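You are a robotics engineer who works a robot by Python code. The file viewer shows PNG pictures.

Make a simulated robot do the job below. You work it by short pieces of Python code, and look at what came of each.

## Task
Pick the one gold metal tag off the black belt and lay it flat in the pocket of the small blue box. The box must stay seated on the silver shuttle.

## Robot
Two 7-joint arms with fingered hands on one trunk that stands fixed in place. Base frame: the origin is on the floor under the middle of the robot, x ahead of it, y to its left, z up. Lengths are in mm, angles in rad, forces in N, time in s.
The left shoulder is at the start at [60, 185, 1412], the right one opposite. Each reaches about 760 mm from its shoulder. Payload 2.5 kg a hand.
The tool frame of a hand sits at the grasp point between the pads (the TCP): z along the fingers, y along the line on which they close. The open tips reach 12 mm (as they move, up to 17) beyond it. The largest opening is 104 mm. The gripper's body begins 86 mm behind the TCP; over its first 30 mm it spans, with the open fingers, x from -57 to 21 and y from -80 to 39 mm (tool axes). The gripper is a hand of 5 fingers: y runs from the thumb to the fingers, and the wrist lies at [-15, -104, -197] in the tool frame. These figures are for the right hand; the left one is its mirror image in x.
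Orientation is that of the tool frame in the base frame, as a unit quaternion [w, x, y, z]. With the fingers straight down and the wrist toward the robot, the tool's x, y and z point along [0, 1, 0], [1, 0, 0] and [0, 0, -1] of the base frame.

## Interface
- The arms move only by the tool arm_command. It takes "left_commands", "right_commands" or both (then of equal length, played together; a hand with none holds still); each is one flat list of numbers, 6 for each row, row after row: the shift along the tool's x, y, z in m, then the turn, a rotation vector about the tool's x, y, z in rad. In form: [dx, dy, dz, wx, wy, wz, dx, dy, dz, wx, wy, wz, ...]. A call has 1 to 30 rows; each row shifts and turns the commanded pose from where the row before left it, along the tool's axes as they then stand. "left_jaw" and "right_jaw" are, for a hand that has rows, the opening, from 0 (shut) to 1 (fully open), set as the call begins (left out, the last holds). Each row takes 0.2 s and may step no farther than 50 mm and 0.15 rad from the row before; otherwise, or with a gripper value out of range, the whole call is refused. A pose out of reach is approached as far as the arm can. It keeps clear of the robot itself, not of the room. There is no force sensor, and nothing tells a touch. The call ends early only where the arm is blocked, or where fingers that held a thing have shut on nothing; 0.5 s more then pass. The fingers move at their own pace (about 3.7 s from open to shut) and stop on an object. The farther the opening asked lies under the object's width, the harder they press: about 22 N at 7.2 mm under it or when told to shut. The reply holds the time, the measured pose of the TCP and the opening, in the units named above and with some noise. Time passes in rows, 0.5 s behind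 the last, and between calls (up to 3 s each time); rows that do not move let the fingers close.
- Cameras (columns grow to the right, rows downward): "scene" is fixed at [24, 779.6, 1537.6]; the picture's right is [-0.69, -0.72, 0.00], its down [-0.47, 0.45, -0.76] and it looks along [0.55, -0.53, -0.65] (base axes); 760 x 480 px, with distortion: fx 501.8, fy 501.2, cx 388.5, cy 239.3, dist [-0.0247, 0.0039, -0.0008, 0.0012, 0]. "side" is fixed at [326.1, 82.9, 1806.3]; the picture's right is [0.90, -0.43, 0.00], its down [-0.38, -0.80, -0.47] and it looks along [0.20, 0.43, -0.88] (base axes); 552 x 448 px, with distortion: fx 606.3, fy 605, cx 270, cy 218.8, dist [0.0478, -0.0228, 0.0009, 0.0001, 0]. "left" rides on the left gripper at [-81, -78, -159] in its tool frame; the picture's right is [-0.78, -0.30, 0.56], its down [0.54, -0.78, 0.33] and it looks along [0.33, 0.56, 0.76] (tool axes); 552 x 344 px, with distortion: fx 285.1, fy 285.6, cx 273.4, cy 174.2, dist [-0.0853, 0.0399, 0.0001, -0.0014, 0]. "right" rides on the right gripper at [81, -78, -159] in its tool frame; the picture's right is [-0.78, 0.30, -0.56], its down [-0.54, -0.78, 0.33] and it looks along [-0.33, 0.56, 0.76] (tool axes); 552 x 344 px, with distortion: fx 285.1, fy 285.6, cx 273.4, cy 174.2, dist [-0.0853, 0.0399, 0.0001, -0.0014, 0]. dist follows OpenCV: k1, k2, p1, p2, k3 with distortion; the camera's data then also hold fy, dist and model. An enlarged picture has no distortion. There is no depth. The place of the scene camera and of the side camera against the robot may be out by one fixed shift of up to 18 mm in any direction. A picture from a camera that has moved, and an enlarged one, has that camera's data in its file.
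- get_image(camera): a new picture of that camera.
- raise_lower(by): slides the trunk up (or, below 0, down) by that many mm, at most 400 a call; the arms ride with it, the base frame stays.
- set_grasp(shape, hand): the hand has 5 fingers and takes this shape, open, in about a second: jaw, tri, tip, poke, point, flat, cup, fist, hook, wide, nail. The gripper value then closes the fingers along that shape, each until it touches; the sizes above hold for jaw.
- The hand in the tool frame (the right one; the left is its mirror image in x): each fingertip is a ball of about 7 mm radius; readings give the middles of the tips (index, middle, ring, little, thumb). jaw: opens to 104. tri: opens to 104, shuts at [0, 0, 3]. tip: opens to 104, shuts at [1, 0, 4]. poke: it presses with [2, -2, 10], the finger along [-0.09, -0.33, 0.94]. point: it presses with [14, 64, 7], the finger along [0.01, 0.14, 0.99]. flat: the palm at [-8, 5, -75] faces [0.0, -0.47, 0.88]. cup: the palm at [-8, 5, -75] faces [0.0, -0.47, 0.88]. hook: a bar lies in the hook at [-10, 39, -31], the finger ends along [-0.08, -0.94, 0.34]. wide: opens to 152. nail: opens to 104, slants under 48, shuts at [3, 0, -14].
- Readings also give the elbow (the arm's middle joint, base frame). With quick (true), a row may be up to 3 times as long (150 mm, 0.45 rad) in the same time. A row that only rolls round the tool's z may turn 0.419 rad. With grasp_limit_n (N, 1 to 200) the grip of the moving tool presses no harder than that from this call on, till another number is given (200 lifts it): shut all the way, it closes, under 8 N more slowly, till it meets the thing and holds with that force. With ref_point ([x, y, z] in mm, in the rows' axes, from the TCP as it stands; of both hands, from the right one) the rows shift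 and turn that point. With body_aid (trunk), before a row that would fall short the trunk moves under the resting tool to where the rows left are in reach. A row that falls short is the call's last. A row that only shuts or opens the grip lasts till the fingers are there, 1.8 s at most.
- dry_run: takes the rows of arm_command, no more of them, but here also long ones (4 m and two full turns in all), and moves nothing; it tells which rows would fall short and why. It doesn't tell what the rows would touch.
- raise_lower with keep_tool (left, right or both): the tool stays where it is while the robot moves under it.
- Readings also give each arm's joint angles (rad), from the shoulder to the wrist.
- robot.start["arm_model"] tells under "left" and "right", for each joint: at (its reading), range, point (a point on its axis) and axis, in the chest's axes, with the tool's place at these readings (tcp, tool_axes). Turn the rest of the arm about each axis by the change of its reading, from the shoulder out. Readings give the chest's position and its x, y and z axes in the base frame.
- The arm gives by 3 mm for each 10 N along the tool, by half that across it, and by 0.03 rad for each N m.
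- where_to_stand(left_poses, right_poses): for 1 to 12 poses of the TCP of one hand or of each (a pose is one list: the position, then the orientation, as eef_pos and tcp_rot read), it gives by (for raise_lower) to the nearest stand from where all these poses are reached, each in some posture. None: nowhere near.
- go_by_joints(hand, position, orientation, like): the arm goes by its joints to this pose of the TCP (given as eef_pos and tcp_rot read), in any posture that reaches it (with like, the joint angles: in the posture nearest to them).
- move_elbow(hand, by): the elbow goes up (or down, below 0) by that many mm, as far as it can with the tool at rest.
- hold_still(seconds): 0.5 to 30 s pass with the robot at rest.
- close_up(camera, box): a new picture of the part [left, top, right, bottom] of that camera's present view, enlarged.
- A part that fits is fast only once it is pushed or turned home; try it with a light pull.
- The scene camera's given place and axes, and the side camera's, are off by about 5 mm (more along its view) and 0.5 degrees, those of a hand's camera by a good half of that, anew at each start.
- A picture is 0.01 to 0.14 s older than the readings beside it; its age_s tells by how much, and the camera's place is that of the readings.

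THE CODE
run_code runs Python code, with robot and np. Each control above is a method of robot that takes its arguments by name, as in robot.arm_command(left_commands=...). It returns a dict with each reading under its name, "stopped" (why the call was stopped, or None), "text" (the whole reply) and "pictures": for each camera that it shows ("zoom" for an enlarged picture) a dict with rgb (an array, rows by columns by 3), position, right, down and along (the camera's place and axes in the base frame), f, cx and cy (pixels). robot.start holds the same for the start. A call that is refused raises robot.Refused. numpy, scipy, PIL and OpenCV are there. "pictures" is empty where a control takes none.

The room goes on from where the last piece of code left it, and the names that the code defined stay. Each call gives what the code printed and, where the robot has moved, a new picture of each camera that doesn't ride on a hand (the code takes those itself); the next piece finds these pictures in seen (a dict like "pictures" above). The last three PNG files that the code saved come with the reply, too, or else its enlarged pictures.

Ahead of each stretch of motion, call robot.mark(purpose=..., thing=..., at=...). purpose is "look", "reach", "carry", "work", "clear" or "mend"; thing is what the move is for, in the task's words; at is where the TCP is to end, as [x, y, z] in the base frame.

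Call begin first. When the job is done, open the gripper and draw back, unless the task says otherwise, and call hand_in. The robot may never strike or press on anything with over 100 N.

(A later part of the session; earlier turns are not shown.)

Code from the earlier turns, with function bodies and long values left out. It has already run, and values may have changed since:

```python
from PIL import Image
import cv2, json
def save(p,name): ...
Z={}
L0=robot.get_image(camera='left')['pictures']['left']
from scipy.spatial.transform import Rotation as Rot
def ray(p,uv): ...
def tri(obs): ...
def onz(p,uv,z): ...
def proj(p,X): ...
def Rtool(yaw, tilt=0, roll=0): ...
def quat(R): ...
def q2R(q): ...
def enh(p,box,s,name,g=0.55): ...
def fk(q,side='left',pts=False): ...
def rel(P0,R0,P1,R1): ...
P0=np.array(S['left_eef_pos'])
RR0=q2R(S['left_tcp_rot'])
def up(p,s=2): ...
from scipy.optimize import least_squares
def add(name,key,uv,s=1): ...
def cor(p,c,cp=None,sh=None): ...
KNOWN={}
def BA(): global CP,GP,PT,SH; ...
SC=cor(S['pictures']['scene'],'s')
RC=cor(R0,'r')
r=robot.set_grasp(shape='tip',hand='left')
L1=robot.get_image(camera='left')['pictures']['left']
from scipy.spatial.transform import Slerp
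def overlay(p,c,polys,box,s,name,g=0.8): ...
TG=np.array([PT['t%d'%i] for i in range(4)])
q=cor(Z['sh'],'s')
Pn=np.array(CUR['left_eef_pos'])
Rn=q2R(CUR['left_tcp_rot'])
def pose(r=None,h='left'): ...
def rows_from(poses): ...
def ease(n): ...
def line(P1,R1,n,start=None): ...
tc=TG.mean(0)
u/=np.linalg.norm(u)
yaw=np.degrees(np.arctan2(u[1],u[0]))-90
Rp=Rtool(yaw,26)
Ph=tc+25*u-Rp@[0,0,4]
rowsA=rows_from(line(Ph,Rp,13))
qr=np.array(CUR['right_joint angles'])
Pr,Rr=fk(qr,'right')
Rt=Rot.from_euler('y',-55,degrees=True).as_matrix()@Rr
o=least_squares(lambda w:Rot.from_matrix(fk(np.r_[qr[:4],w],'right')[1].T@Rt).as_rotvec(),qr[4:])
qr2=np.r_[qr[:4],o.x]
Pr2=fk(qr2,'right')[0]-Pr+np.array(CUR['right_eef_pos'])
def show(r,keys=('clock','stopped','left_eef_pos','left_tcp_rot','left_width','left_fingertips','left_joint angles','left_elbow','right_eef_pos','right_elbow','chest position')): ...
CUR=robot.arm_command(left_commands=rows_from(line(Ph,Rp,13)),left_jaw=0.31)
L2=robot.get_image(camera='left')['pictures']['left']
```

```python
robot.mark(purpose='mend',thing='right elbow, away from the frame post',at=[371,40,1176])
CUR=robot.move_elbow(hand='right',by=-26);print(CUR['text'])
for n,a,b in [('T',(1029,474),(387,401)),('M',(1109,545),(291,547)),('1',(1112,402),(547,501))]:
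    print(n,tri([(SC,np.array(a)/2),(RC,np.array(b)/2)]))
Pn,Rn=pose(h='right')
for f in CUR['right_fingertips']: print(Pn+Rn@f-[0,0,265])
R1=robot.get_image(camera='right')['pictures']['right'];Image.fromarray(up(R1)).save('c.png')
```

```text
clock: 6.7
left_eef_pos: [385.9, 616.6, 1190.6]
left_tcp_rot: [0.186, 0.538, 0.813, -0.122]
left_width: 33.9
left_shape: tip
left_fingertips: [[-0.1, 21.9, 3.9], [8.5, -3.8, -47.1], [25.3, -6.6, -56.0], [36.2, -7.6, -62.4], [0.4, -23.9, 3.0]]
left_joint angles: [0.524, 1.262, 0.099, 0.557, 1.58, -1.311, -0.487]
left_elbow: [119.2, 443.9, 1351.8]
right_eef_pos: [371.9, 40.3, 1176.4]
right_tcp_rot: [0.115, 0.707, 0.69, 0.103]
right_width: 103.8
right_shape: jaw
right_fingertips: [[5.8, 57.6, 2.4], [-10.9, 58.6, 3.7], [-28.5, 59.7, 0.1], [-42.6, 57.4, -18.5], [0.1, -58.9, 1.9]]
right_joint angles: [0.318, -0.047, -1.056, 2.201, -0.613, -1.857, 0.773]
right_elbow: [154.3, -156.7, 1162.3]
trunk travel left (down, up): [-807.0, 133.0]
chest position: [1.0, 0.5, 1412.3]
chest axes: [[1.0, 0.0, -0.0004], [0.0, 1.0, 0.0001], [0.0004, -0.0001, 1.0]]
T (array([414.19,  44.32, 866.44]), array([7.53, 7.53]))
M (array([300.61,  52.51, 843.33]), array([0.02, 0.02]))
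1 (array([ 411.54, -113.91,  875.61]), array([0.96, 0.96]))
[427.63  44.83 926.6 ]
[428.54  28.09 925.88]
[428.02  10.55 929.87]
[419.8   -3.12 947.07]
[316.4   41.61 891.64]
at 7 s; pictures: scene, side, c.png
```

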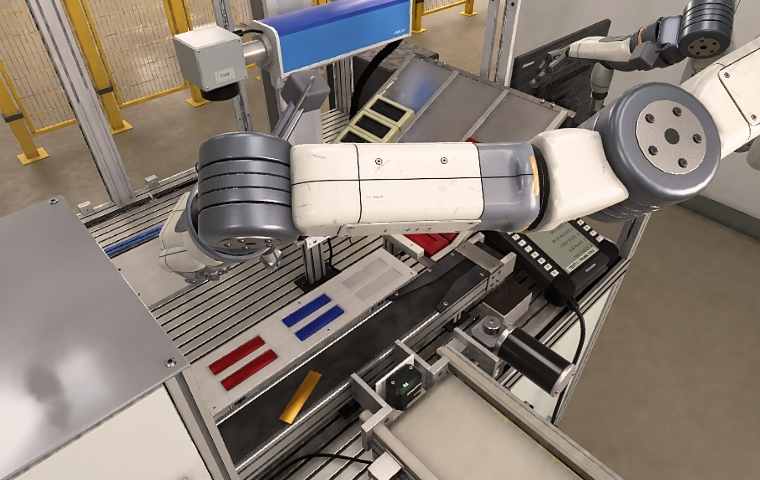

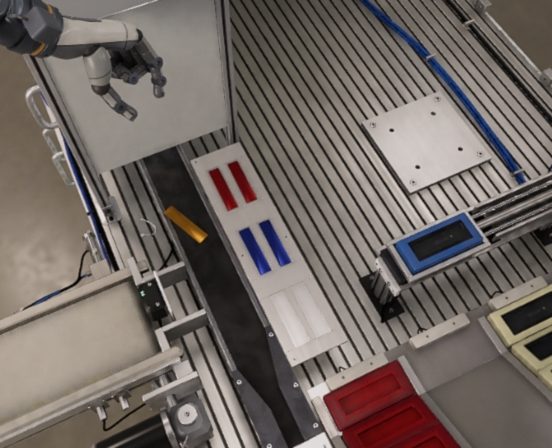

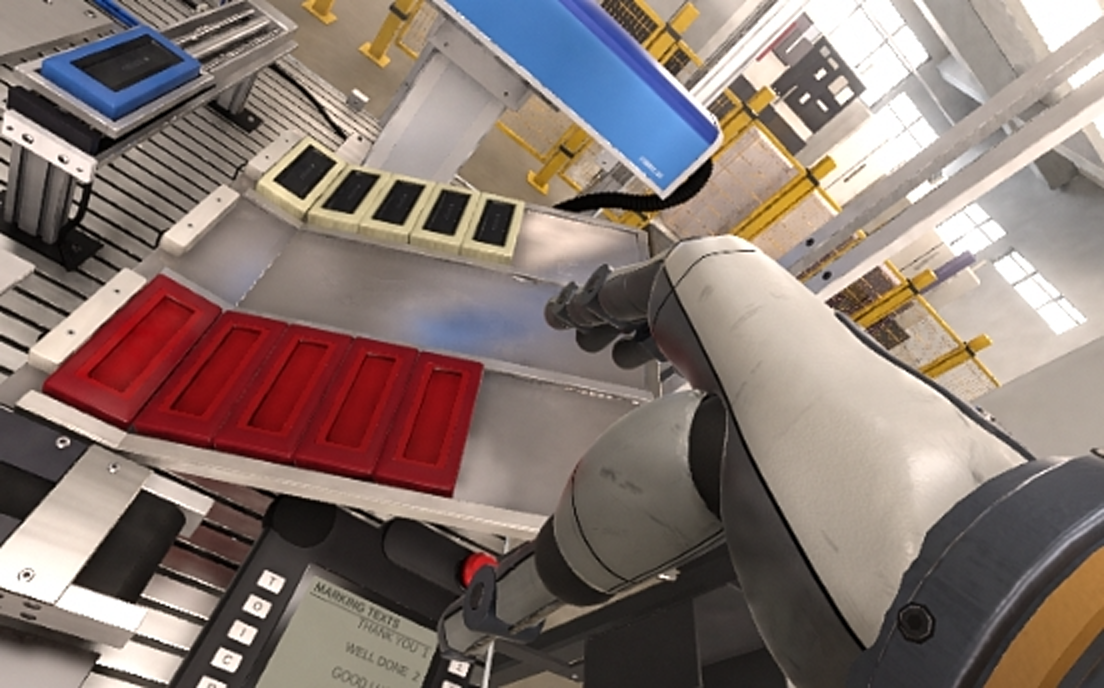

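```python
def zoom(key,cam,X,w):
    p=robot.get_image(camera=cam)['pictures'][cam];H,W=p['rgb'].shape[:2]
    c=proj(cor(p,key[0]),X);h=w*H/W
    x0=min(max(c[0]-w/2,0),W-w);y0=min(max(c[1]-h/2,0),H-h)
    Z[key]=robot.close_up(camera=cam,box=[int(x0),int(y0),int(x0+w),int(y0+h)])['pictures']['zoom'];return Z[key]
def marks(key,s=2):
    im=up(Z[key],s).copy();q=cor(Z[key],key[0])
    for n,X in PT.items():
        uv=(proj(q,X)+.5)*s-.5
        if 0<uv[0]<im.shape[1] and 0<uv[1]<im.shape[0]:
            cv2.circle(im,tuple(int(round(v)) for v in uv),2,(0,255,0),-1);cv2.putText(im,n,(int(uv[0])+14,int(uv[1])-14),0,.5,(0,255,0),1);print(key,n,uv)
    return im
zoom('l2t','left',tc,92);zoom('l2b','left',[740,360,948],100);zoom('l2s','left',[420,315,893],140)
for k,f in zip(['l2t','l2b','l2s'],'abc'): Image.fromarray(marks(k)).save(f+'.png')
```

```text
l2t t0 [816.83 164.4 ]
l2t t1 [884.39 307.14]
l2t t2 [277.36 537.48]
l2t t3 [228.47 388.64]
l2b b0 [394.56 182.22]
l2b b1 [597.88 168.84]
l2b b2 [735.44 554.51]
l2b b3 [508.24 563.1 ]
l2b b4 [520.75 294.84]
l2s f3 [840.61 166.34]
l2s f4 [553.24 231.61]
l2s f5 [1054.37  255.26]
l2s f8 [970.14 675.01]
at 7 s; pictures: a.png, b.png, c.png
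```

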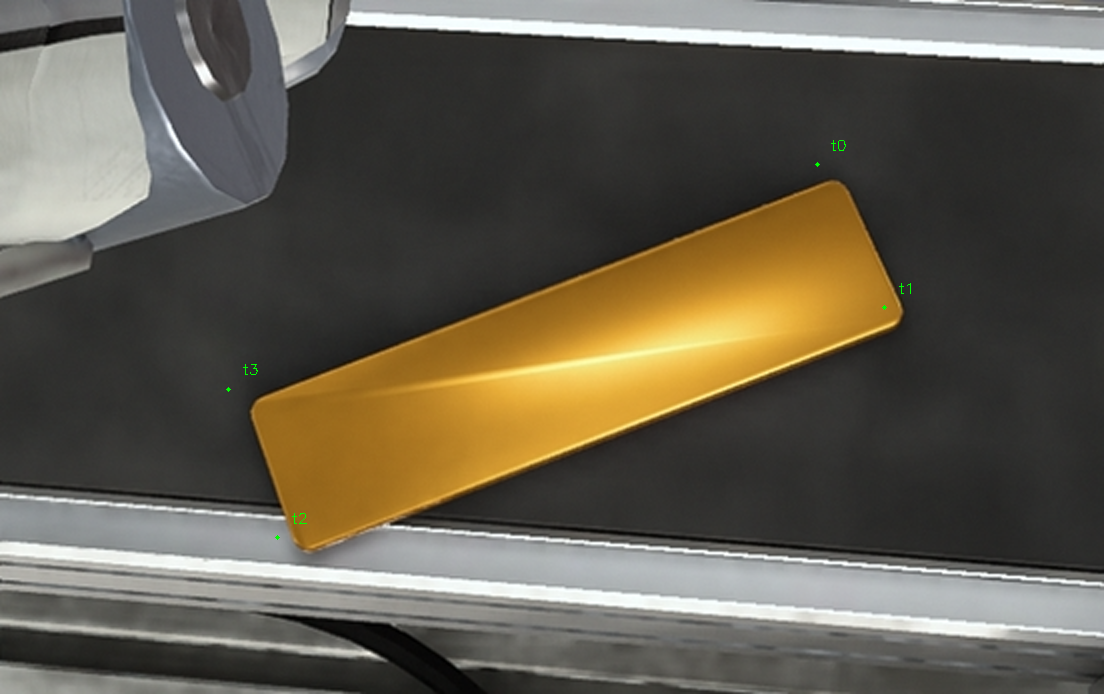

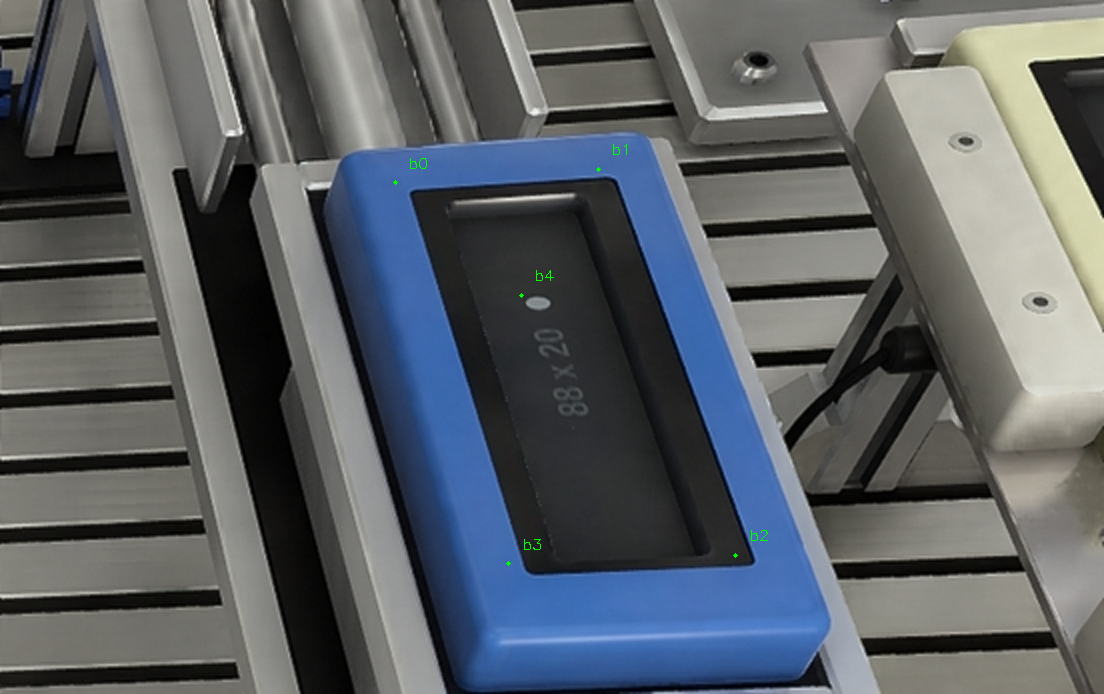

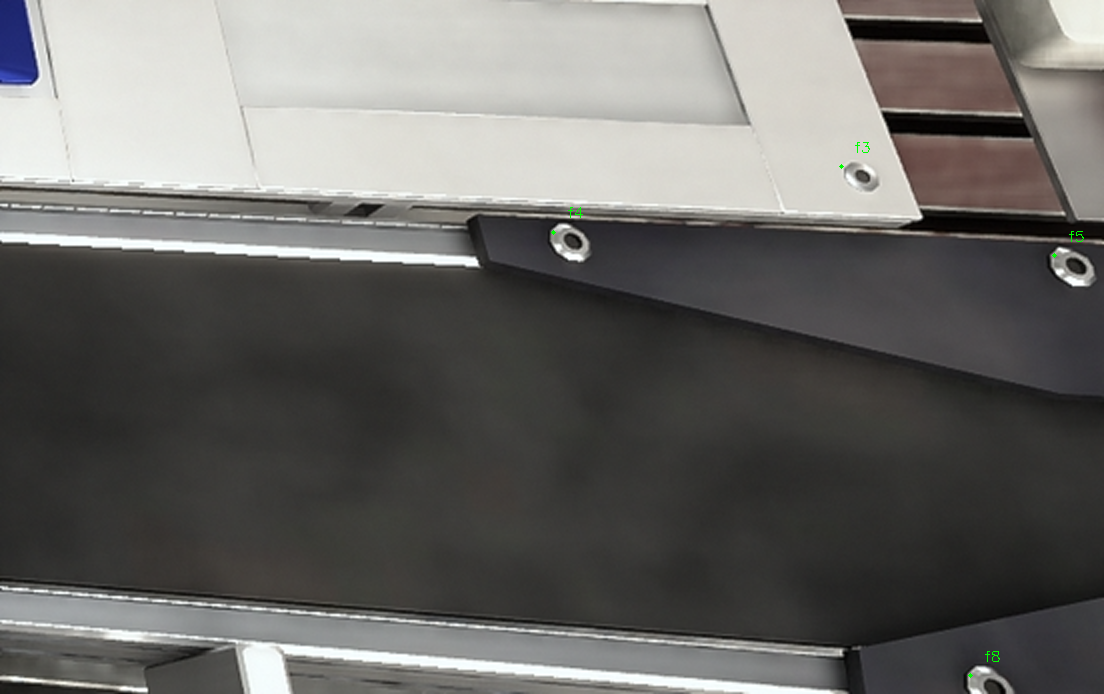

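```python
for n,uv in dict(t0=(843,176),t1=(907,322),t2=(299,553),t3=(248,402)).items(): add(n,'l2t',uv,2)
for n,uv in dict(b0=(410,191),b1=(616,177),b2=(755,565),b3=(526,574),b4=(538,303)).items(): add(n,'l2b',uv,2)
for n,uv in dict(f3=(862,177),f4=(572,241),f5=(1075,265),f8=(992,688)).items(): add(n,'l2s',uv,2)
BA()
TG=np.array([PT['t%d'%i] for i in range(4)]);tc=TG.mean(0);print(tc)
assert 880<tc[2]<896
robot.mark(purpose='reach',thing='gold metal tag',at=[382,614,895])
CUR=robot.raise_lower(by=-265);show(CUR)
L3=robot.get_image(camera='left')['pictures']['left'];Image.fromarray(up(L3)).save('a.png')
Image.fromarray(up(zoom('d3','side',tc+[-5,15,15],92))).save('b.png')
Image.fromarray(up(robot.get_image(camera='right')['pictures']['right'])).save('c.png')
```

```text
cost 29.24811103135389 106 shift [-7.33 -1.15 -2.47] {'s': array([ 2.64, -0.5 ,  4.26,  1.08, -2.39, -8.59]), 'd': array([-1.43, -2.24,  2.47,  7.5 , -4.81,  2.29]), 'l': array([-0.23,  0.11, -0.64,  2.53, -0.92,  2.05]), 'r': array([ 0.74, -0.31,  1.57, -0.91,  2.25,  0.71])}
f1 [555.06 243.9  901.57] [2.2  1.37 1.82]
f2 [507.36 243.72 901.56] [2.08 1.33 1.82]
f3 [454.05 297.91 901.22] [1.95 1.2  1.8 ]
f4 [440.08 349.81 896.42] [1.92 1.11 1.82]
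f5 [440.32 264.84 896.35] [1.93 1.25 1.83]
f6 [440.31 202.11 896.42] [1.94 1.36 1.84]
f7 [438.49 170.45 897.8 ] [1.94 1.42 1.92]
f8 [366.34 304.81 896.4 ] [1.79 1.13 1.84]
f9 [368.64 204.81 896.41] [1.79 1.3  1.85]
f10 [366.81 170.14 897.78] [1.8  1.37 1.93]
t0 [417.63 551.96 892.87] [2.   1.02 1.99]
t1 [399.49 544.1  892.9 ] [1.95 1.02 1.99]
t2 [365.22 624.47 892.89] [1.92 1.04 2.01]
t3 [383.26 632.04 892.91] [1.96 1.05 2.01]
b0 [785.   375.58 951.76] [2.82 1.45 1.72]
b1 [784.99 340.25 951.77] [2.82 1.5  1.72]
b2 [687.16 340.27 951.75] [2.5  1.37 1.72]
b3 [687.39 375.7  951.74] [2.5  1.32 1.72]
b4 [757.26 357.95 947.51] [2.75 1.44 1.8 ]
[391.4  588.14 892.89]
clock 10.6
stopped None
left_eef_pos [385.1, 617.7, 926.1]
left_tcp_rot [0.186, 0.538, 0.813, -0.122]
left_width 33.9
left_fingertips [[-0.1, 21.9, 3.9], [8.5, -3.8, -47.1], [25.3, -6.6, -56.0], [36.2, -7.6, -62.4], [0.4, -23.9, 3.0]]
left_joint angles [0.529, 1.274, 0.058, 0.553, 1.618, -1.3, -0.489]
left_elbow [116.9, 443.8, 1089.6]
right_eef_pos [371.3, 41.0, 912.6]
right_elbow [150.2, -155.0, 894.9]
chest position [-0.3, -0.1, 1146.8]
at 11 s; pictures: scene, side, a.png, b.png, c.png
```

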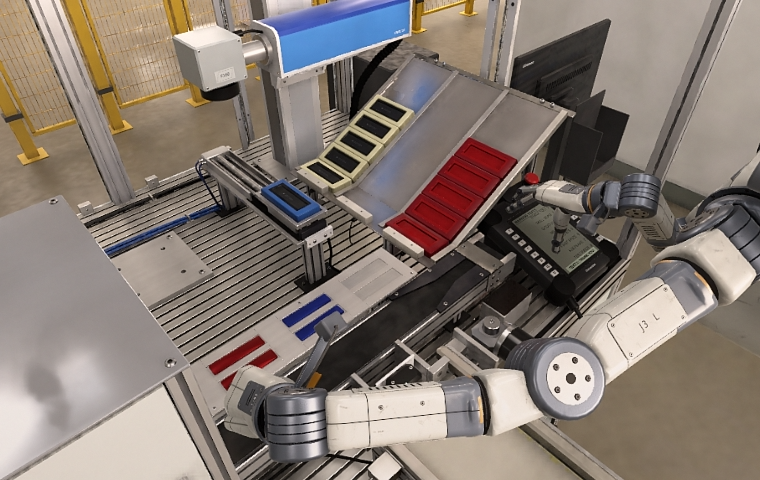

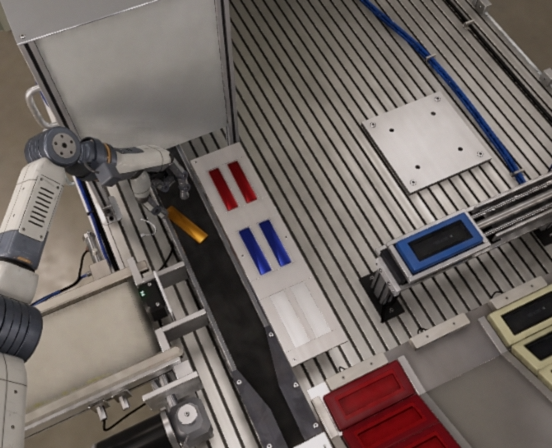

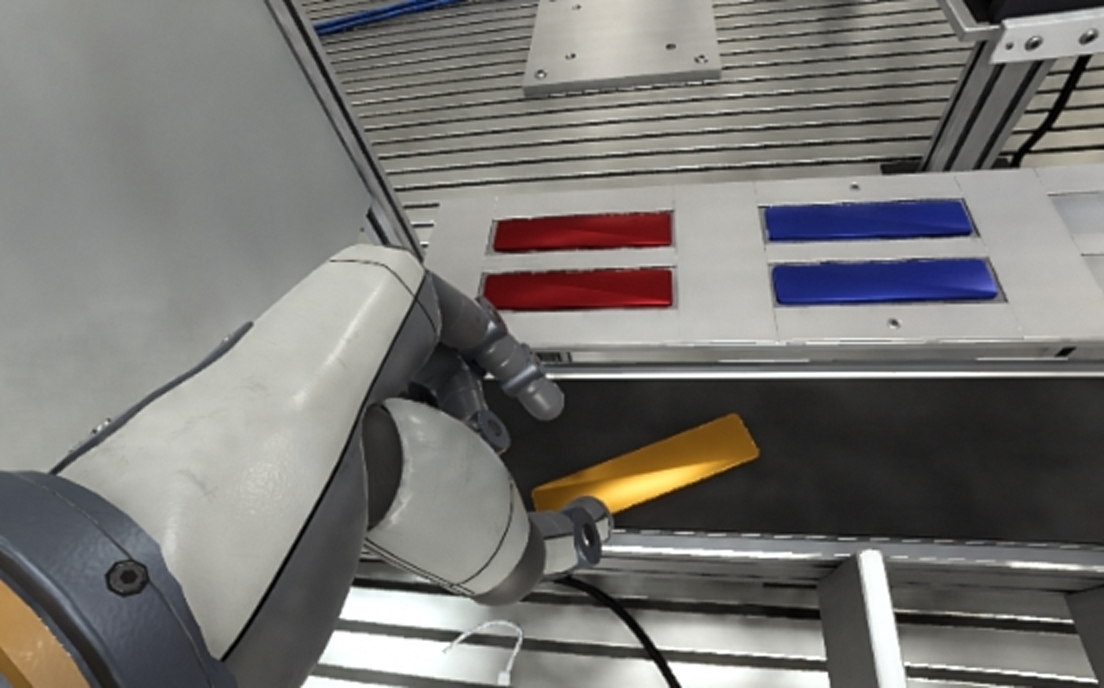

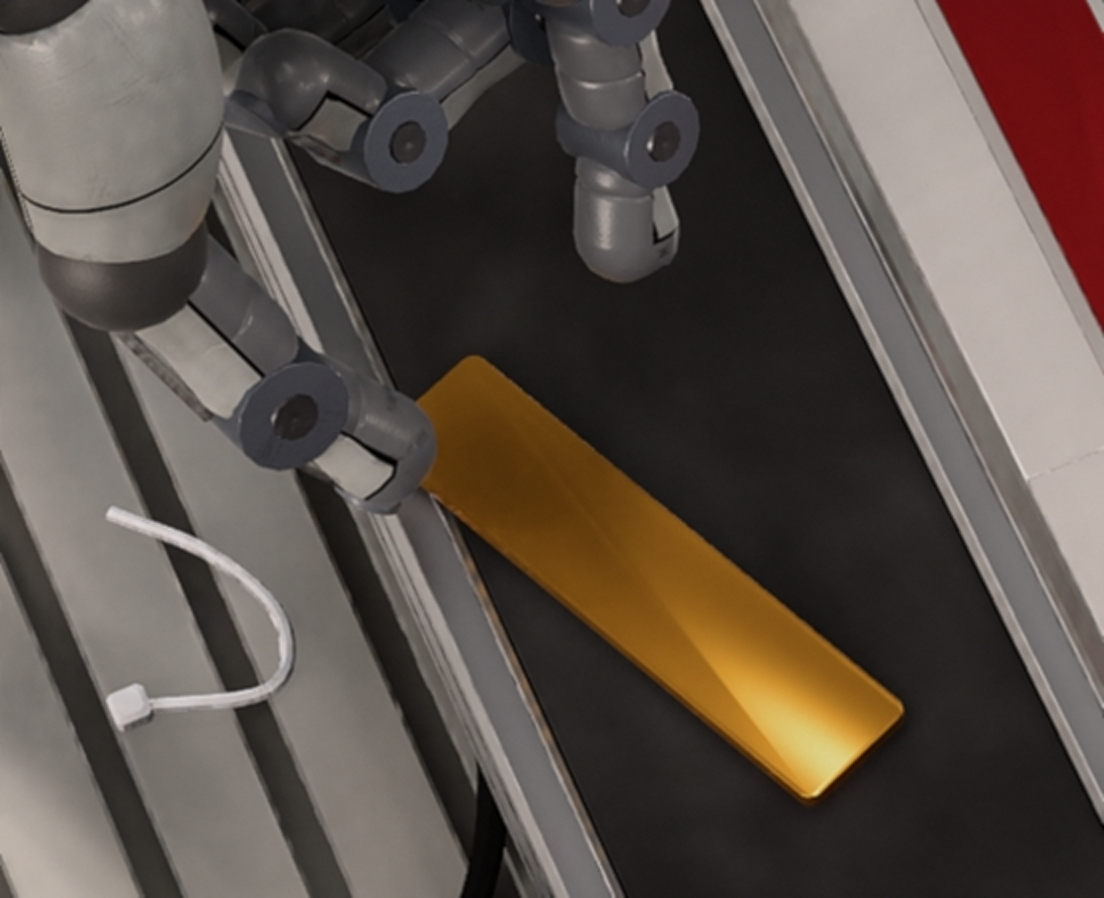

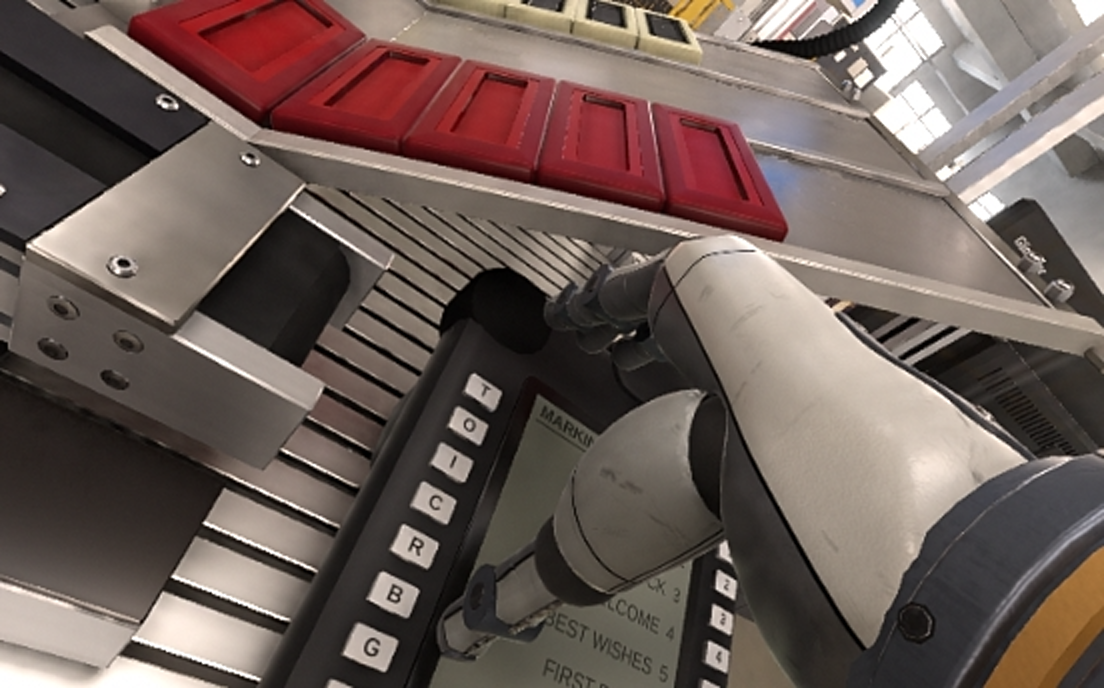

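```python
Pn,Rn=pose();ft=np.array(CUR['left_fingertips'])
PT['i3']=Pn+Rn@ft[0];PT['h3']=Pn+Rn@ft[4];print(PT['i3'],PT['h3'])
Z['l3']=robot.close_up(camera='left',box=[245,178,395,272])['pictures']['zoom']
Z['r3']=robot.close_up(camera='right',box=[20,30,200,150])['pictures']['zoom']
for k,f in zip(['l3','d3','r3'],'abc'): Image.fromarray(marks(k)).save(f+'.png')
```

```text
[405.96 624.63 922.67] [363.48 607.48 923.18]
l3 t0 [908.62 206.08]
l3 t1 [1003.03  364.67]
l3 t2 [213.42 660.35]
l3 t3 [159.87 485.96]
l3 i3 [199.97 173.01]
l3 h3 [343.41 602.38]
d3 t0 [907.27 707.56]
d3 t1 [808.69 802.32]
d3 t2 [377.17 440.63]
d3 t3 [476.06 352.49]
d3 i3 [614.18 228.93]
d3 h3 [373.4  435.65]
r3 f6 [401.47 108.96]
r3 f7 [648.76 275.85]
r3 f10 [278.45 576.57]
at 11 s; pictures: a.png, b.png, c.png
```

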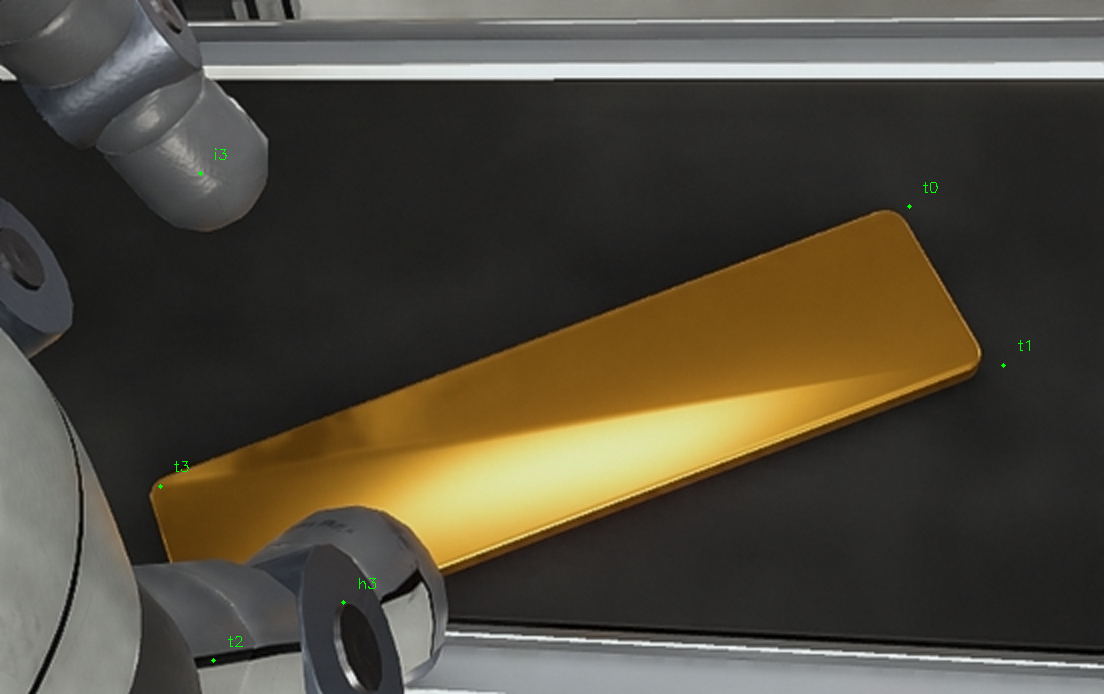

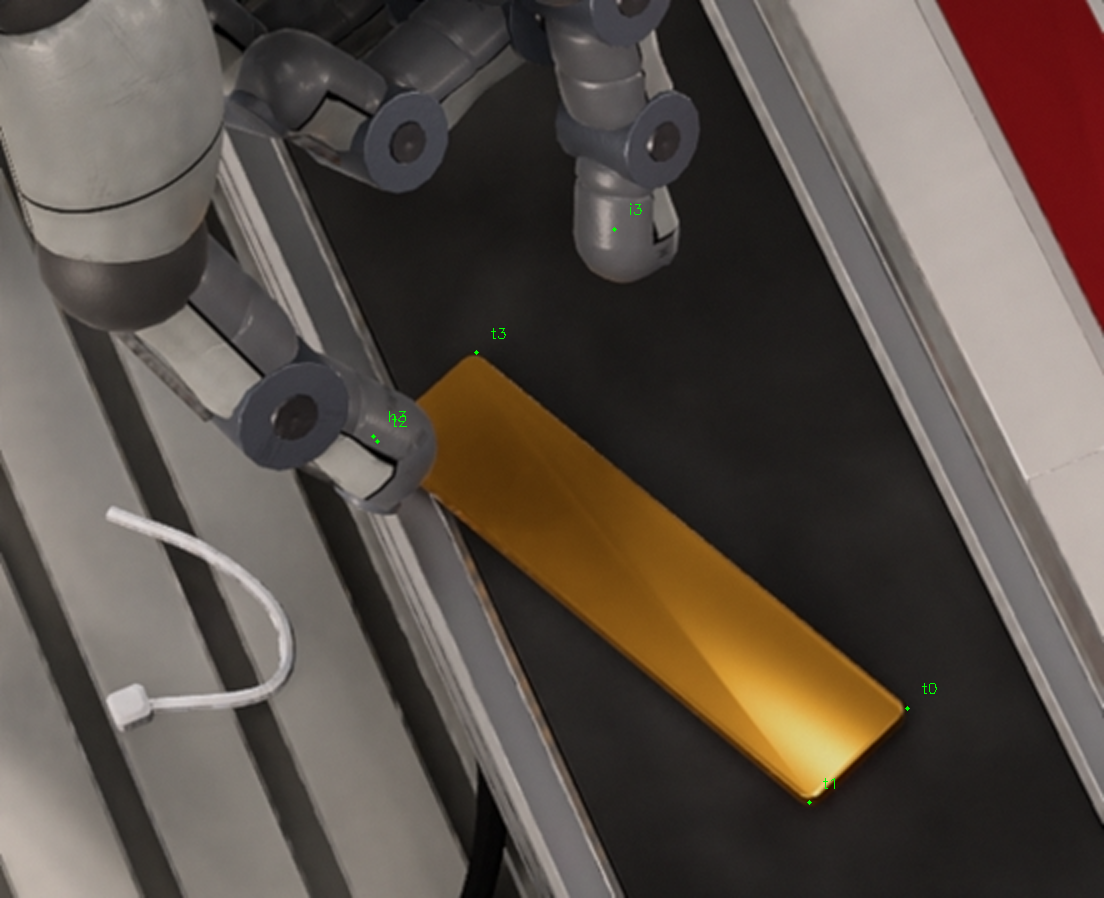

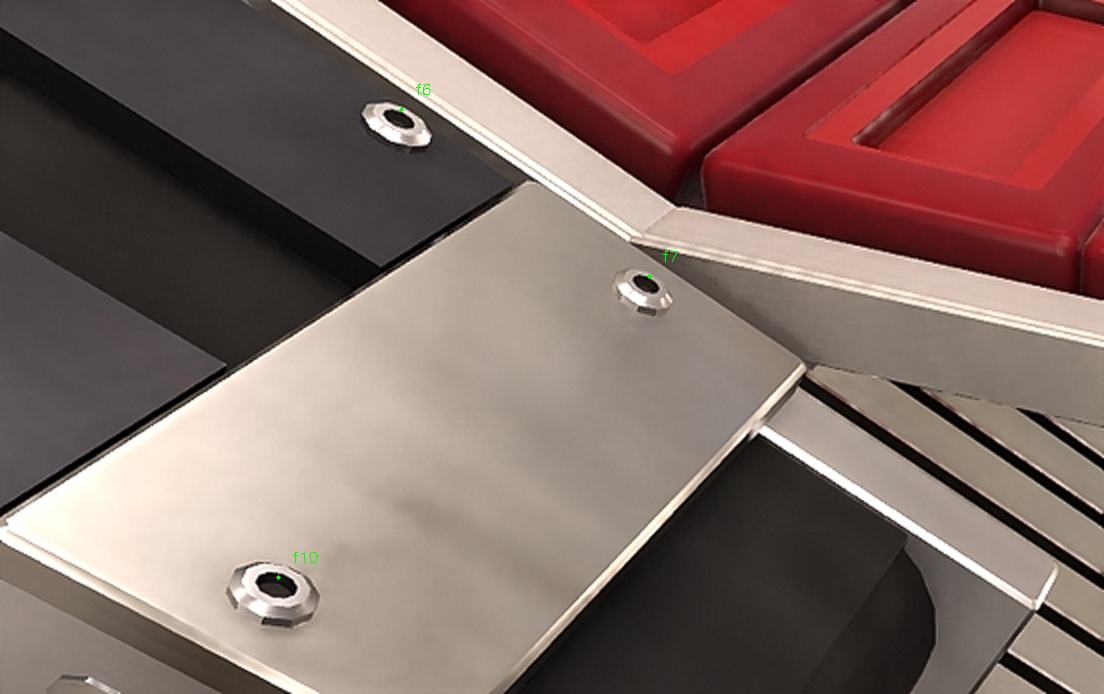

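```python
for n,uv in dict(t0=(898,204),t1=(985,360),t3=(147,484),i3=(207,172)).items(): add(n,'l3',uv,2)
add('i3','d3',(622,233),2);KNOWN['i3']=(PT['i3'].copy(),0.8)
for n,uv in dict(f6=(399,119),f7=(646,285),f10=(275,585)).items(): add(n,'r3',uv,2)
BA()
TG=np.array([PT['t%d'%i] for i in range(4)]);tc=TG.mean(0)
u=(TG[2]+TG[3]-TG[0]-TG[1]);u[2]=0;u/=np.linalg.norm(u);yaw=np.degrees(np.arctan2(u[1],u[0]))-90
print(tc,yaw,[np.linalg.norm(TG[i]-TG[(i+1)%4]) for i in range(4)])
def ang(R):
    y=R[:,1];yw=np.degrees(np.arctan2(y[1],y[0]));rl=-np.degrees(np.arcsin(y[2]))
    M=Rtool(yw,0,rl).T@R;return np.array([yw,-np.degrees(Rot.from_matrix(M).as_rotvec()[1]),rl])
print(ang(Rn))
# belt edge and rail height from two views of the same lines
for key,uvs in [('l3',[(700,631),(700,643),(700,650)]),('l2t',[(700,541),(700,548),(700,551)])]:
    for uv in uvs: print(key,[onz(cor(Z[key],'l'),np.array(uv)/2,z)[0] for z in (tc[2]-4,tc[2]-6)])
```

```text
cost 41.03510813255409 122 shift [-7.95 -0.71 -1.98] {'s': array([ 2.37, -0.08,  3.34,  1.21, -2.91, -8.13]), 'd': array([-1.12, -1.96,  1.53,  8.09, -4.49,  1.64]), 'l': array([-0.11,  0.2 , -1.1 ,  2.73, -2.66,  2.4 ]), 'r': array([ 1.23, -0.61,  0.9 , -0.95,  2.02,  0.41])}
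f1 [555.61 244.28 900.95] [1.11 1.   1.01]
f2 [507.79 244.09 900.94] [1.05 0.97 1.01]
f3 [454.33 298.42 900.58] [0.95 0.88 0.98]
f4 [440.34 350.36 895.71] [0.9  0.81 0.97]
f5 [440.61 265.27 895.6 ] [0.97 0.91 0.98]
f6 [440.6  202.36 895.63] [1.03 0.98 0.98]
f7 [438.8  170.57 897.01] [1.07 1.02 1.02]
f8 [366.49 305.26 895.65] [0.9  0.83 0.98]
f9 [368.75 205.07 895.65] [0.99 0.96 0.99]
f10 [366.92 170.4  897.1 ] [1.01 0.99 1.05]
t0 [417.83 552.96 892.28] [0.81 0.69 0.98]
t1 [399.72 545.3  892.3 ] [0.8  0.69 0.98]
t2 [365.25 625.68 892.3 ] [0.79 0.7  1.  ]
t3 [383.32 633.38 892.33] [0.79 0.68 0.99]
b0 [785.94 376.31 951.51] [1.39 1.14 1.08]
b1 [785.93 340.91 951.51] [1.4  1.16 1.09]
b2 [687.85 340.9  951.49] [1.22 1.05 1.08]
b3 [688.09 376.39 951.49] [1.2  1.02 1.08]
b4 [758.12 358.64 947.26] [1.39 1.12 1.2 ]
i3 [406.25 624.14 922.41] [0.68 0.63 0.7 ]
[391.53 589.33 892.3 ] 23.21631893579614 [np.float64(19.657951845117243), np.float64(87.45850328817689), np.float64(19.645214250884802), np.float64(87.50862864233602)]
[23.03 25.71 -0.1 ]
l3 [np.float64(371.60831714812133), np.float64(372.1438411255817)]
l3 [np.float64(370.4055288569364), np.float64(370.92997869093)]
l3 [np.float64(369.70722757112577), np.float64(370.2252481035717)]
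l2t [np.float64(370.9369774451485), np.float64(371.17227208111)]
l2t [np.float64(370.0934843680707), np.float64(370.3252719480754)]
l2t [np.float64(369.7325187026991), np.float64(369.9628054680305)]
at 11 s; pictures: none, as the robot has not moved
```

```python
Rp=Rtool(yaw,26,-1.5);pin=np.array([0.15,-0.8,3.5])
G=tc+25*u;G[2]=894.6;Pg=G-Rp@pin;W=Pg+Rp@[15,-104,-197];print(Pg,W,np.linalg.norm(W-[60,185,1146.8]))
rows=rows_from(line(Pg,Rp,7));d=robot.dry_run(left_commands=rows)['text'];print(d)
assert d.startswith('every')
robot.mark(purpose='reach',thing='gold metal tag',at=[float(v) for v in Pg])
CUR=robot.arm_command(left_commands=rows,left_jaw=0.26);show(CUR)
def tips():
    Pn,Rn=pose();ft=np.array(CUR['left_fingertips']);print('angles',ang(Rn),'index',Pn+Rn@ft[0],'thumb',Pn+Rn@ft[4]);return Pn+Rn@ft[0],Pn+Rn@ft[4]
PT['i3'],PT['h3']=tips()
Z['l4']=robot.close_up(camera='left',box=[245,178,395,272])['pictures']['zoom']
zoom('d4','side',tc+[-5,15,0],92)
for k,f in zip(['l4','d4'],'ab'): Image.fromarray(marks(k)).save(f+'.png')
```

```text
[381.78 613.87 897.83] [ 242.78  662.89 1065.54] 518.0591814962919
every row is in reach
left fingertips at the last pose, as now bent (base frame): [[402.0, 620.0, 894.0], [365.0, 637.0, 935.0], [355.0, 653.0, 936.0], [349.0, 664.0, 937.0], [359.0, 602.0, 894.0]]
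clock 12.2
stopped None
left_eef_pos [381.9, 613.7, 900.8]
left_tcp_rot [0.199, 0.537, 0.813, -0.11]
left_width 27.3
left_fingertips [[0.4, 20.2, 4.6], [8.5, -3.8, -47.1], [24.6, -7.6, -55.0], [37.2, -8.3, -61.1], [-0.4, -21.2, 2.9]]
left_joint angles [0.281, 1.244, 0.215, 0.625, 1.702, -1.216, -0.508]
left_elbow [102.3, 442.3, 1074.7]
right_eef_pos [370.9, 40.6, 912.2]
right_elbow [150.2, -155.0, 894.9]
chest position [-0.8, -0.5, 1146.9]
angles [23.57 26.2  -2.  ] index [401.21 620.3  897.2 ] thumb [363.21 603.76 897.64]
l4 t0 [867.42  70.69]
l4 t1 [963.99 232.57]
l4 t2 [ 99.05 543.27]
l4 t3 [ 49.48 361.85]
l4 i3 [189.3  182.24]
l4 h3 [320.55 557.86]
d4 t0 [896.12 659.34]
d4 t1 [797.4  752.55]
d4 t2 [365.66 391.98]
d4 t3 [464.25 303.33]
d4 i3 [607.88 311.47]
d4 h3 [400.2  500.83]
at 12 s; pictures: scene, side, a.png, b.png
```

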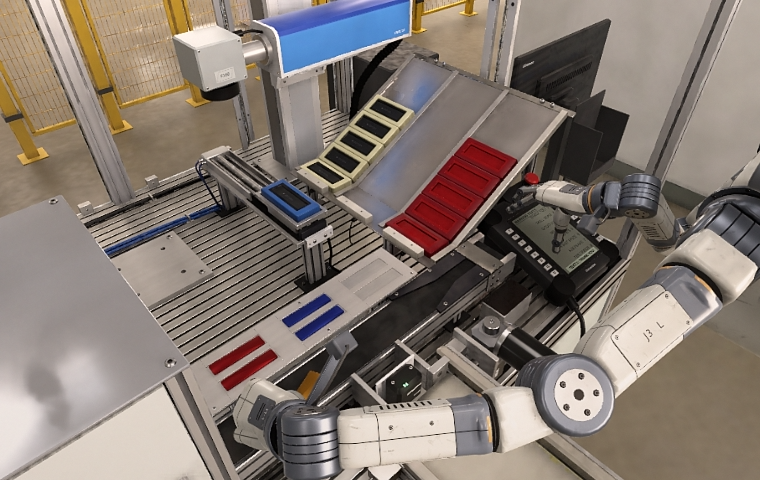

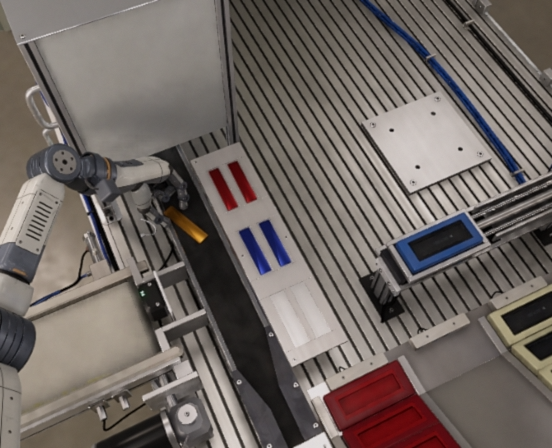

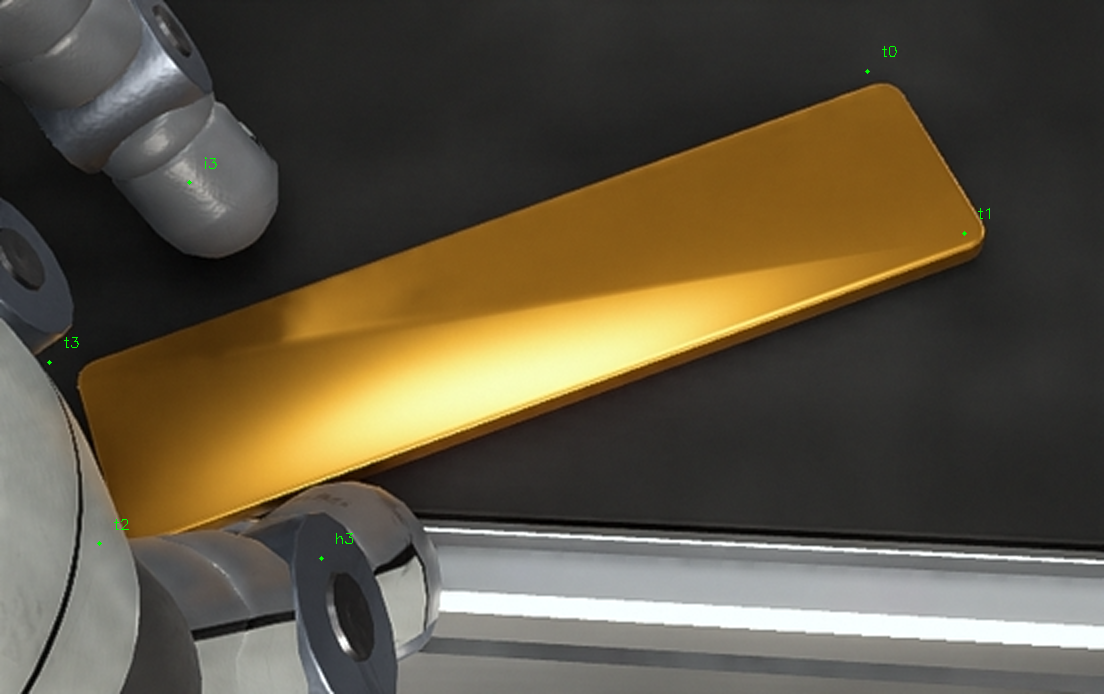

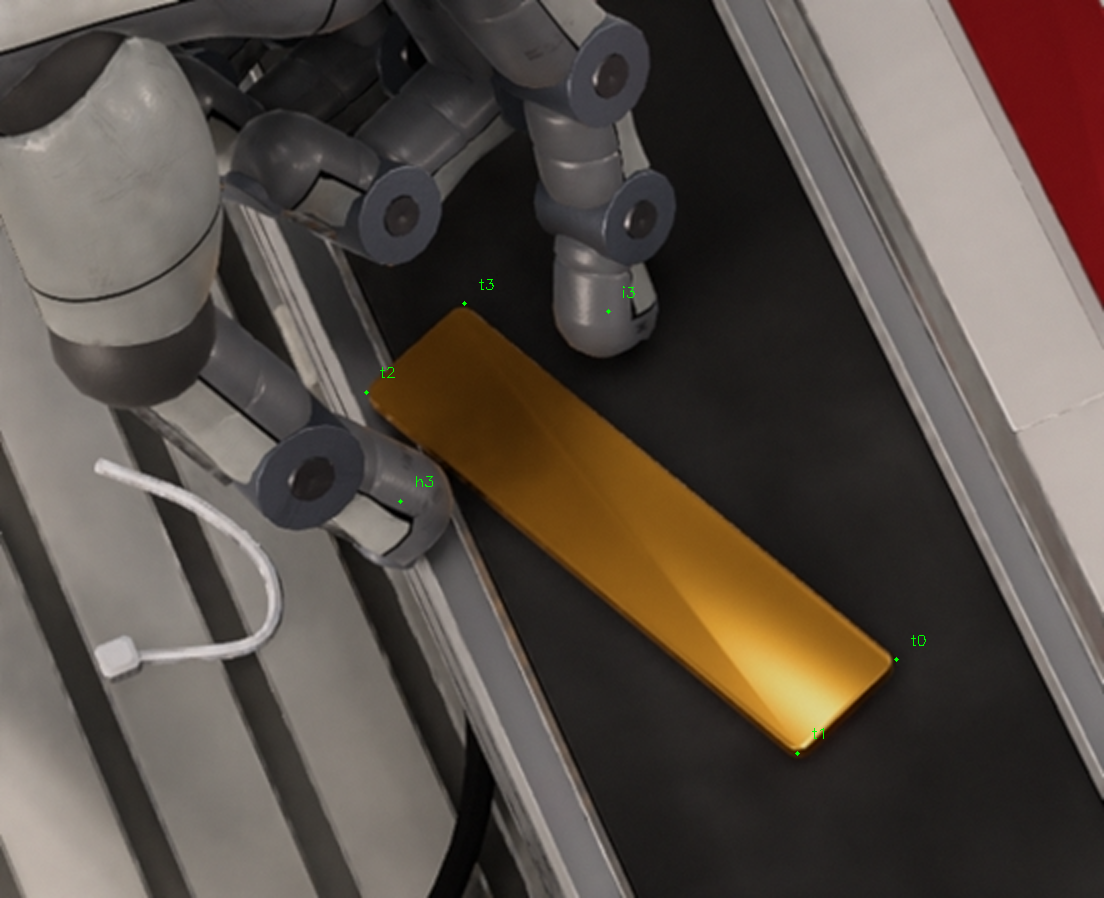

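```python
def camM(p): 
    M=np.array([p['right'],p['down'],p['along']]).T;U,_,V=np.linalg.svd(M);return U@V
Pn,Rn=pose()
print('cam in tool l4',Rn.T@(Z['l4']['position']-Pn),Rot.from_matrix(Rn.T@camM(Z['l4'])).as_rotvec()*100, {k:Z['l4'][k] for k in ('f','cx','cy','age_s')},{k:Z['l3'][k] for k in ('f','cx','cy','age_s')})
print('start',RR0.T@(L0['position']-P0),Rot.from_matrix(RR0.T@camM(L0)).as_rotvec()*100)
r=robot.close_up(camera='left',box=[245,178,395,272]);print(r['text'],r.keys());Z['l5']=r['pictures']['zoom']
print('cam in tool l5',Rn.T@(Z['l5']['position']-Pn),Rot.from_matrix(Rn.T@camM(Z['l5'])).as_rotvec()*100)
zoom('d5','side',tc+[-5,15,0],92)
for k,f in zip(['l5','d5'],'ab'): Image.fromarray(marks(k)).save(f+'.png')
print(CUR['chest axes'], fk(CUR['left_joint angles'])[0]+CUR['chest position'])
```

```text
cam in tool l4 [ -81.97  -79.49 -158.58] [ -67.49  -67.17 -250.61] {'f': 1026.2, 'cx': 102.8, 'cy': -13.7, 'age_s': 0.035} {'f': 1026.2, 'cx': 102.8, 'cy': -13.7, 'age_s': 0.032}
start [ -80.8  -76.9 -159. ] [ -67.3   -67.24 -250.7 ]
3.60 times; it has an f, cx and cy of its own dict_keys(['stopped', 'text', '3.60 times; it has an f, cx and cy of its own', 'pictures'])
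cam in tool l5 [ -81.97  -79.49 -158.58] [ -67.49  -67.17 -250.61]
l5 t0 [867.42  70.69]
l5 t1 [963.99 232.57]
l5 t2 [ 99.05 543.27]
l5 t3 [ 49.48 361.85]
l5 i3 [189.3  182.24]
l5 h3 [320.55 557.86]
d5 t0 [896.12 659.34]
d5 t1 [797.4  752.55]
d5 t2 [365.66 391.98]
d5 t3 [464.25 303.33]
d5 i3 [607.88 311.47]
d5 h3 [400.2  500.83]
[[1.0, 0.0, 0.0006], [0.0, 1.0, 0.0005], [-0.0006, -0.0005, 1.0]] [381.9  613.79 900.74]
at 12 s; pictures: a.png, b.png
```

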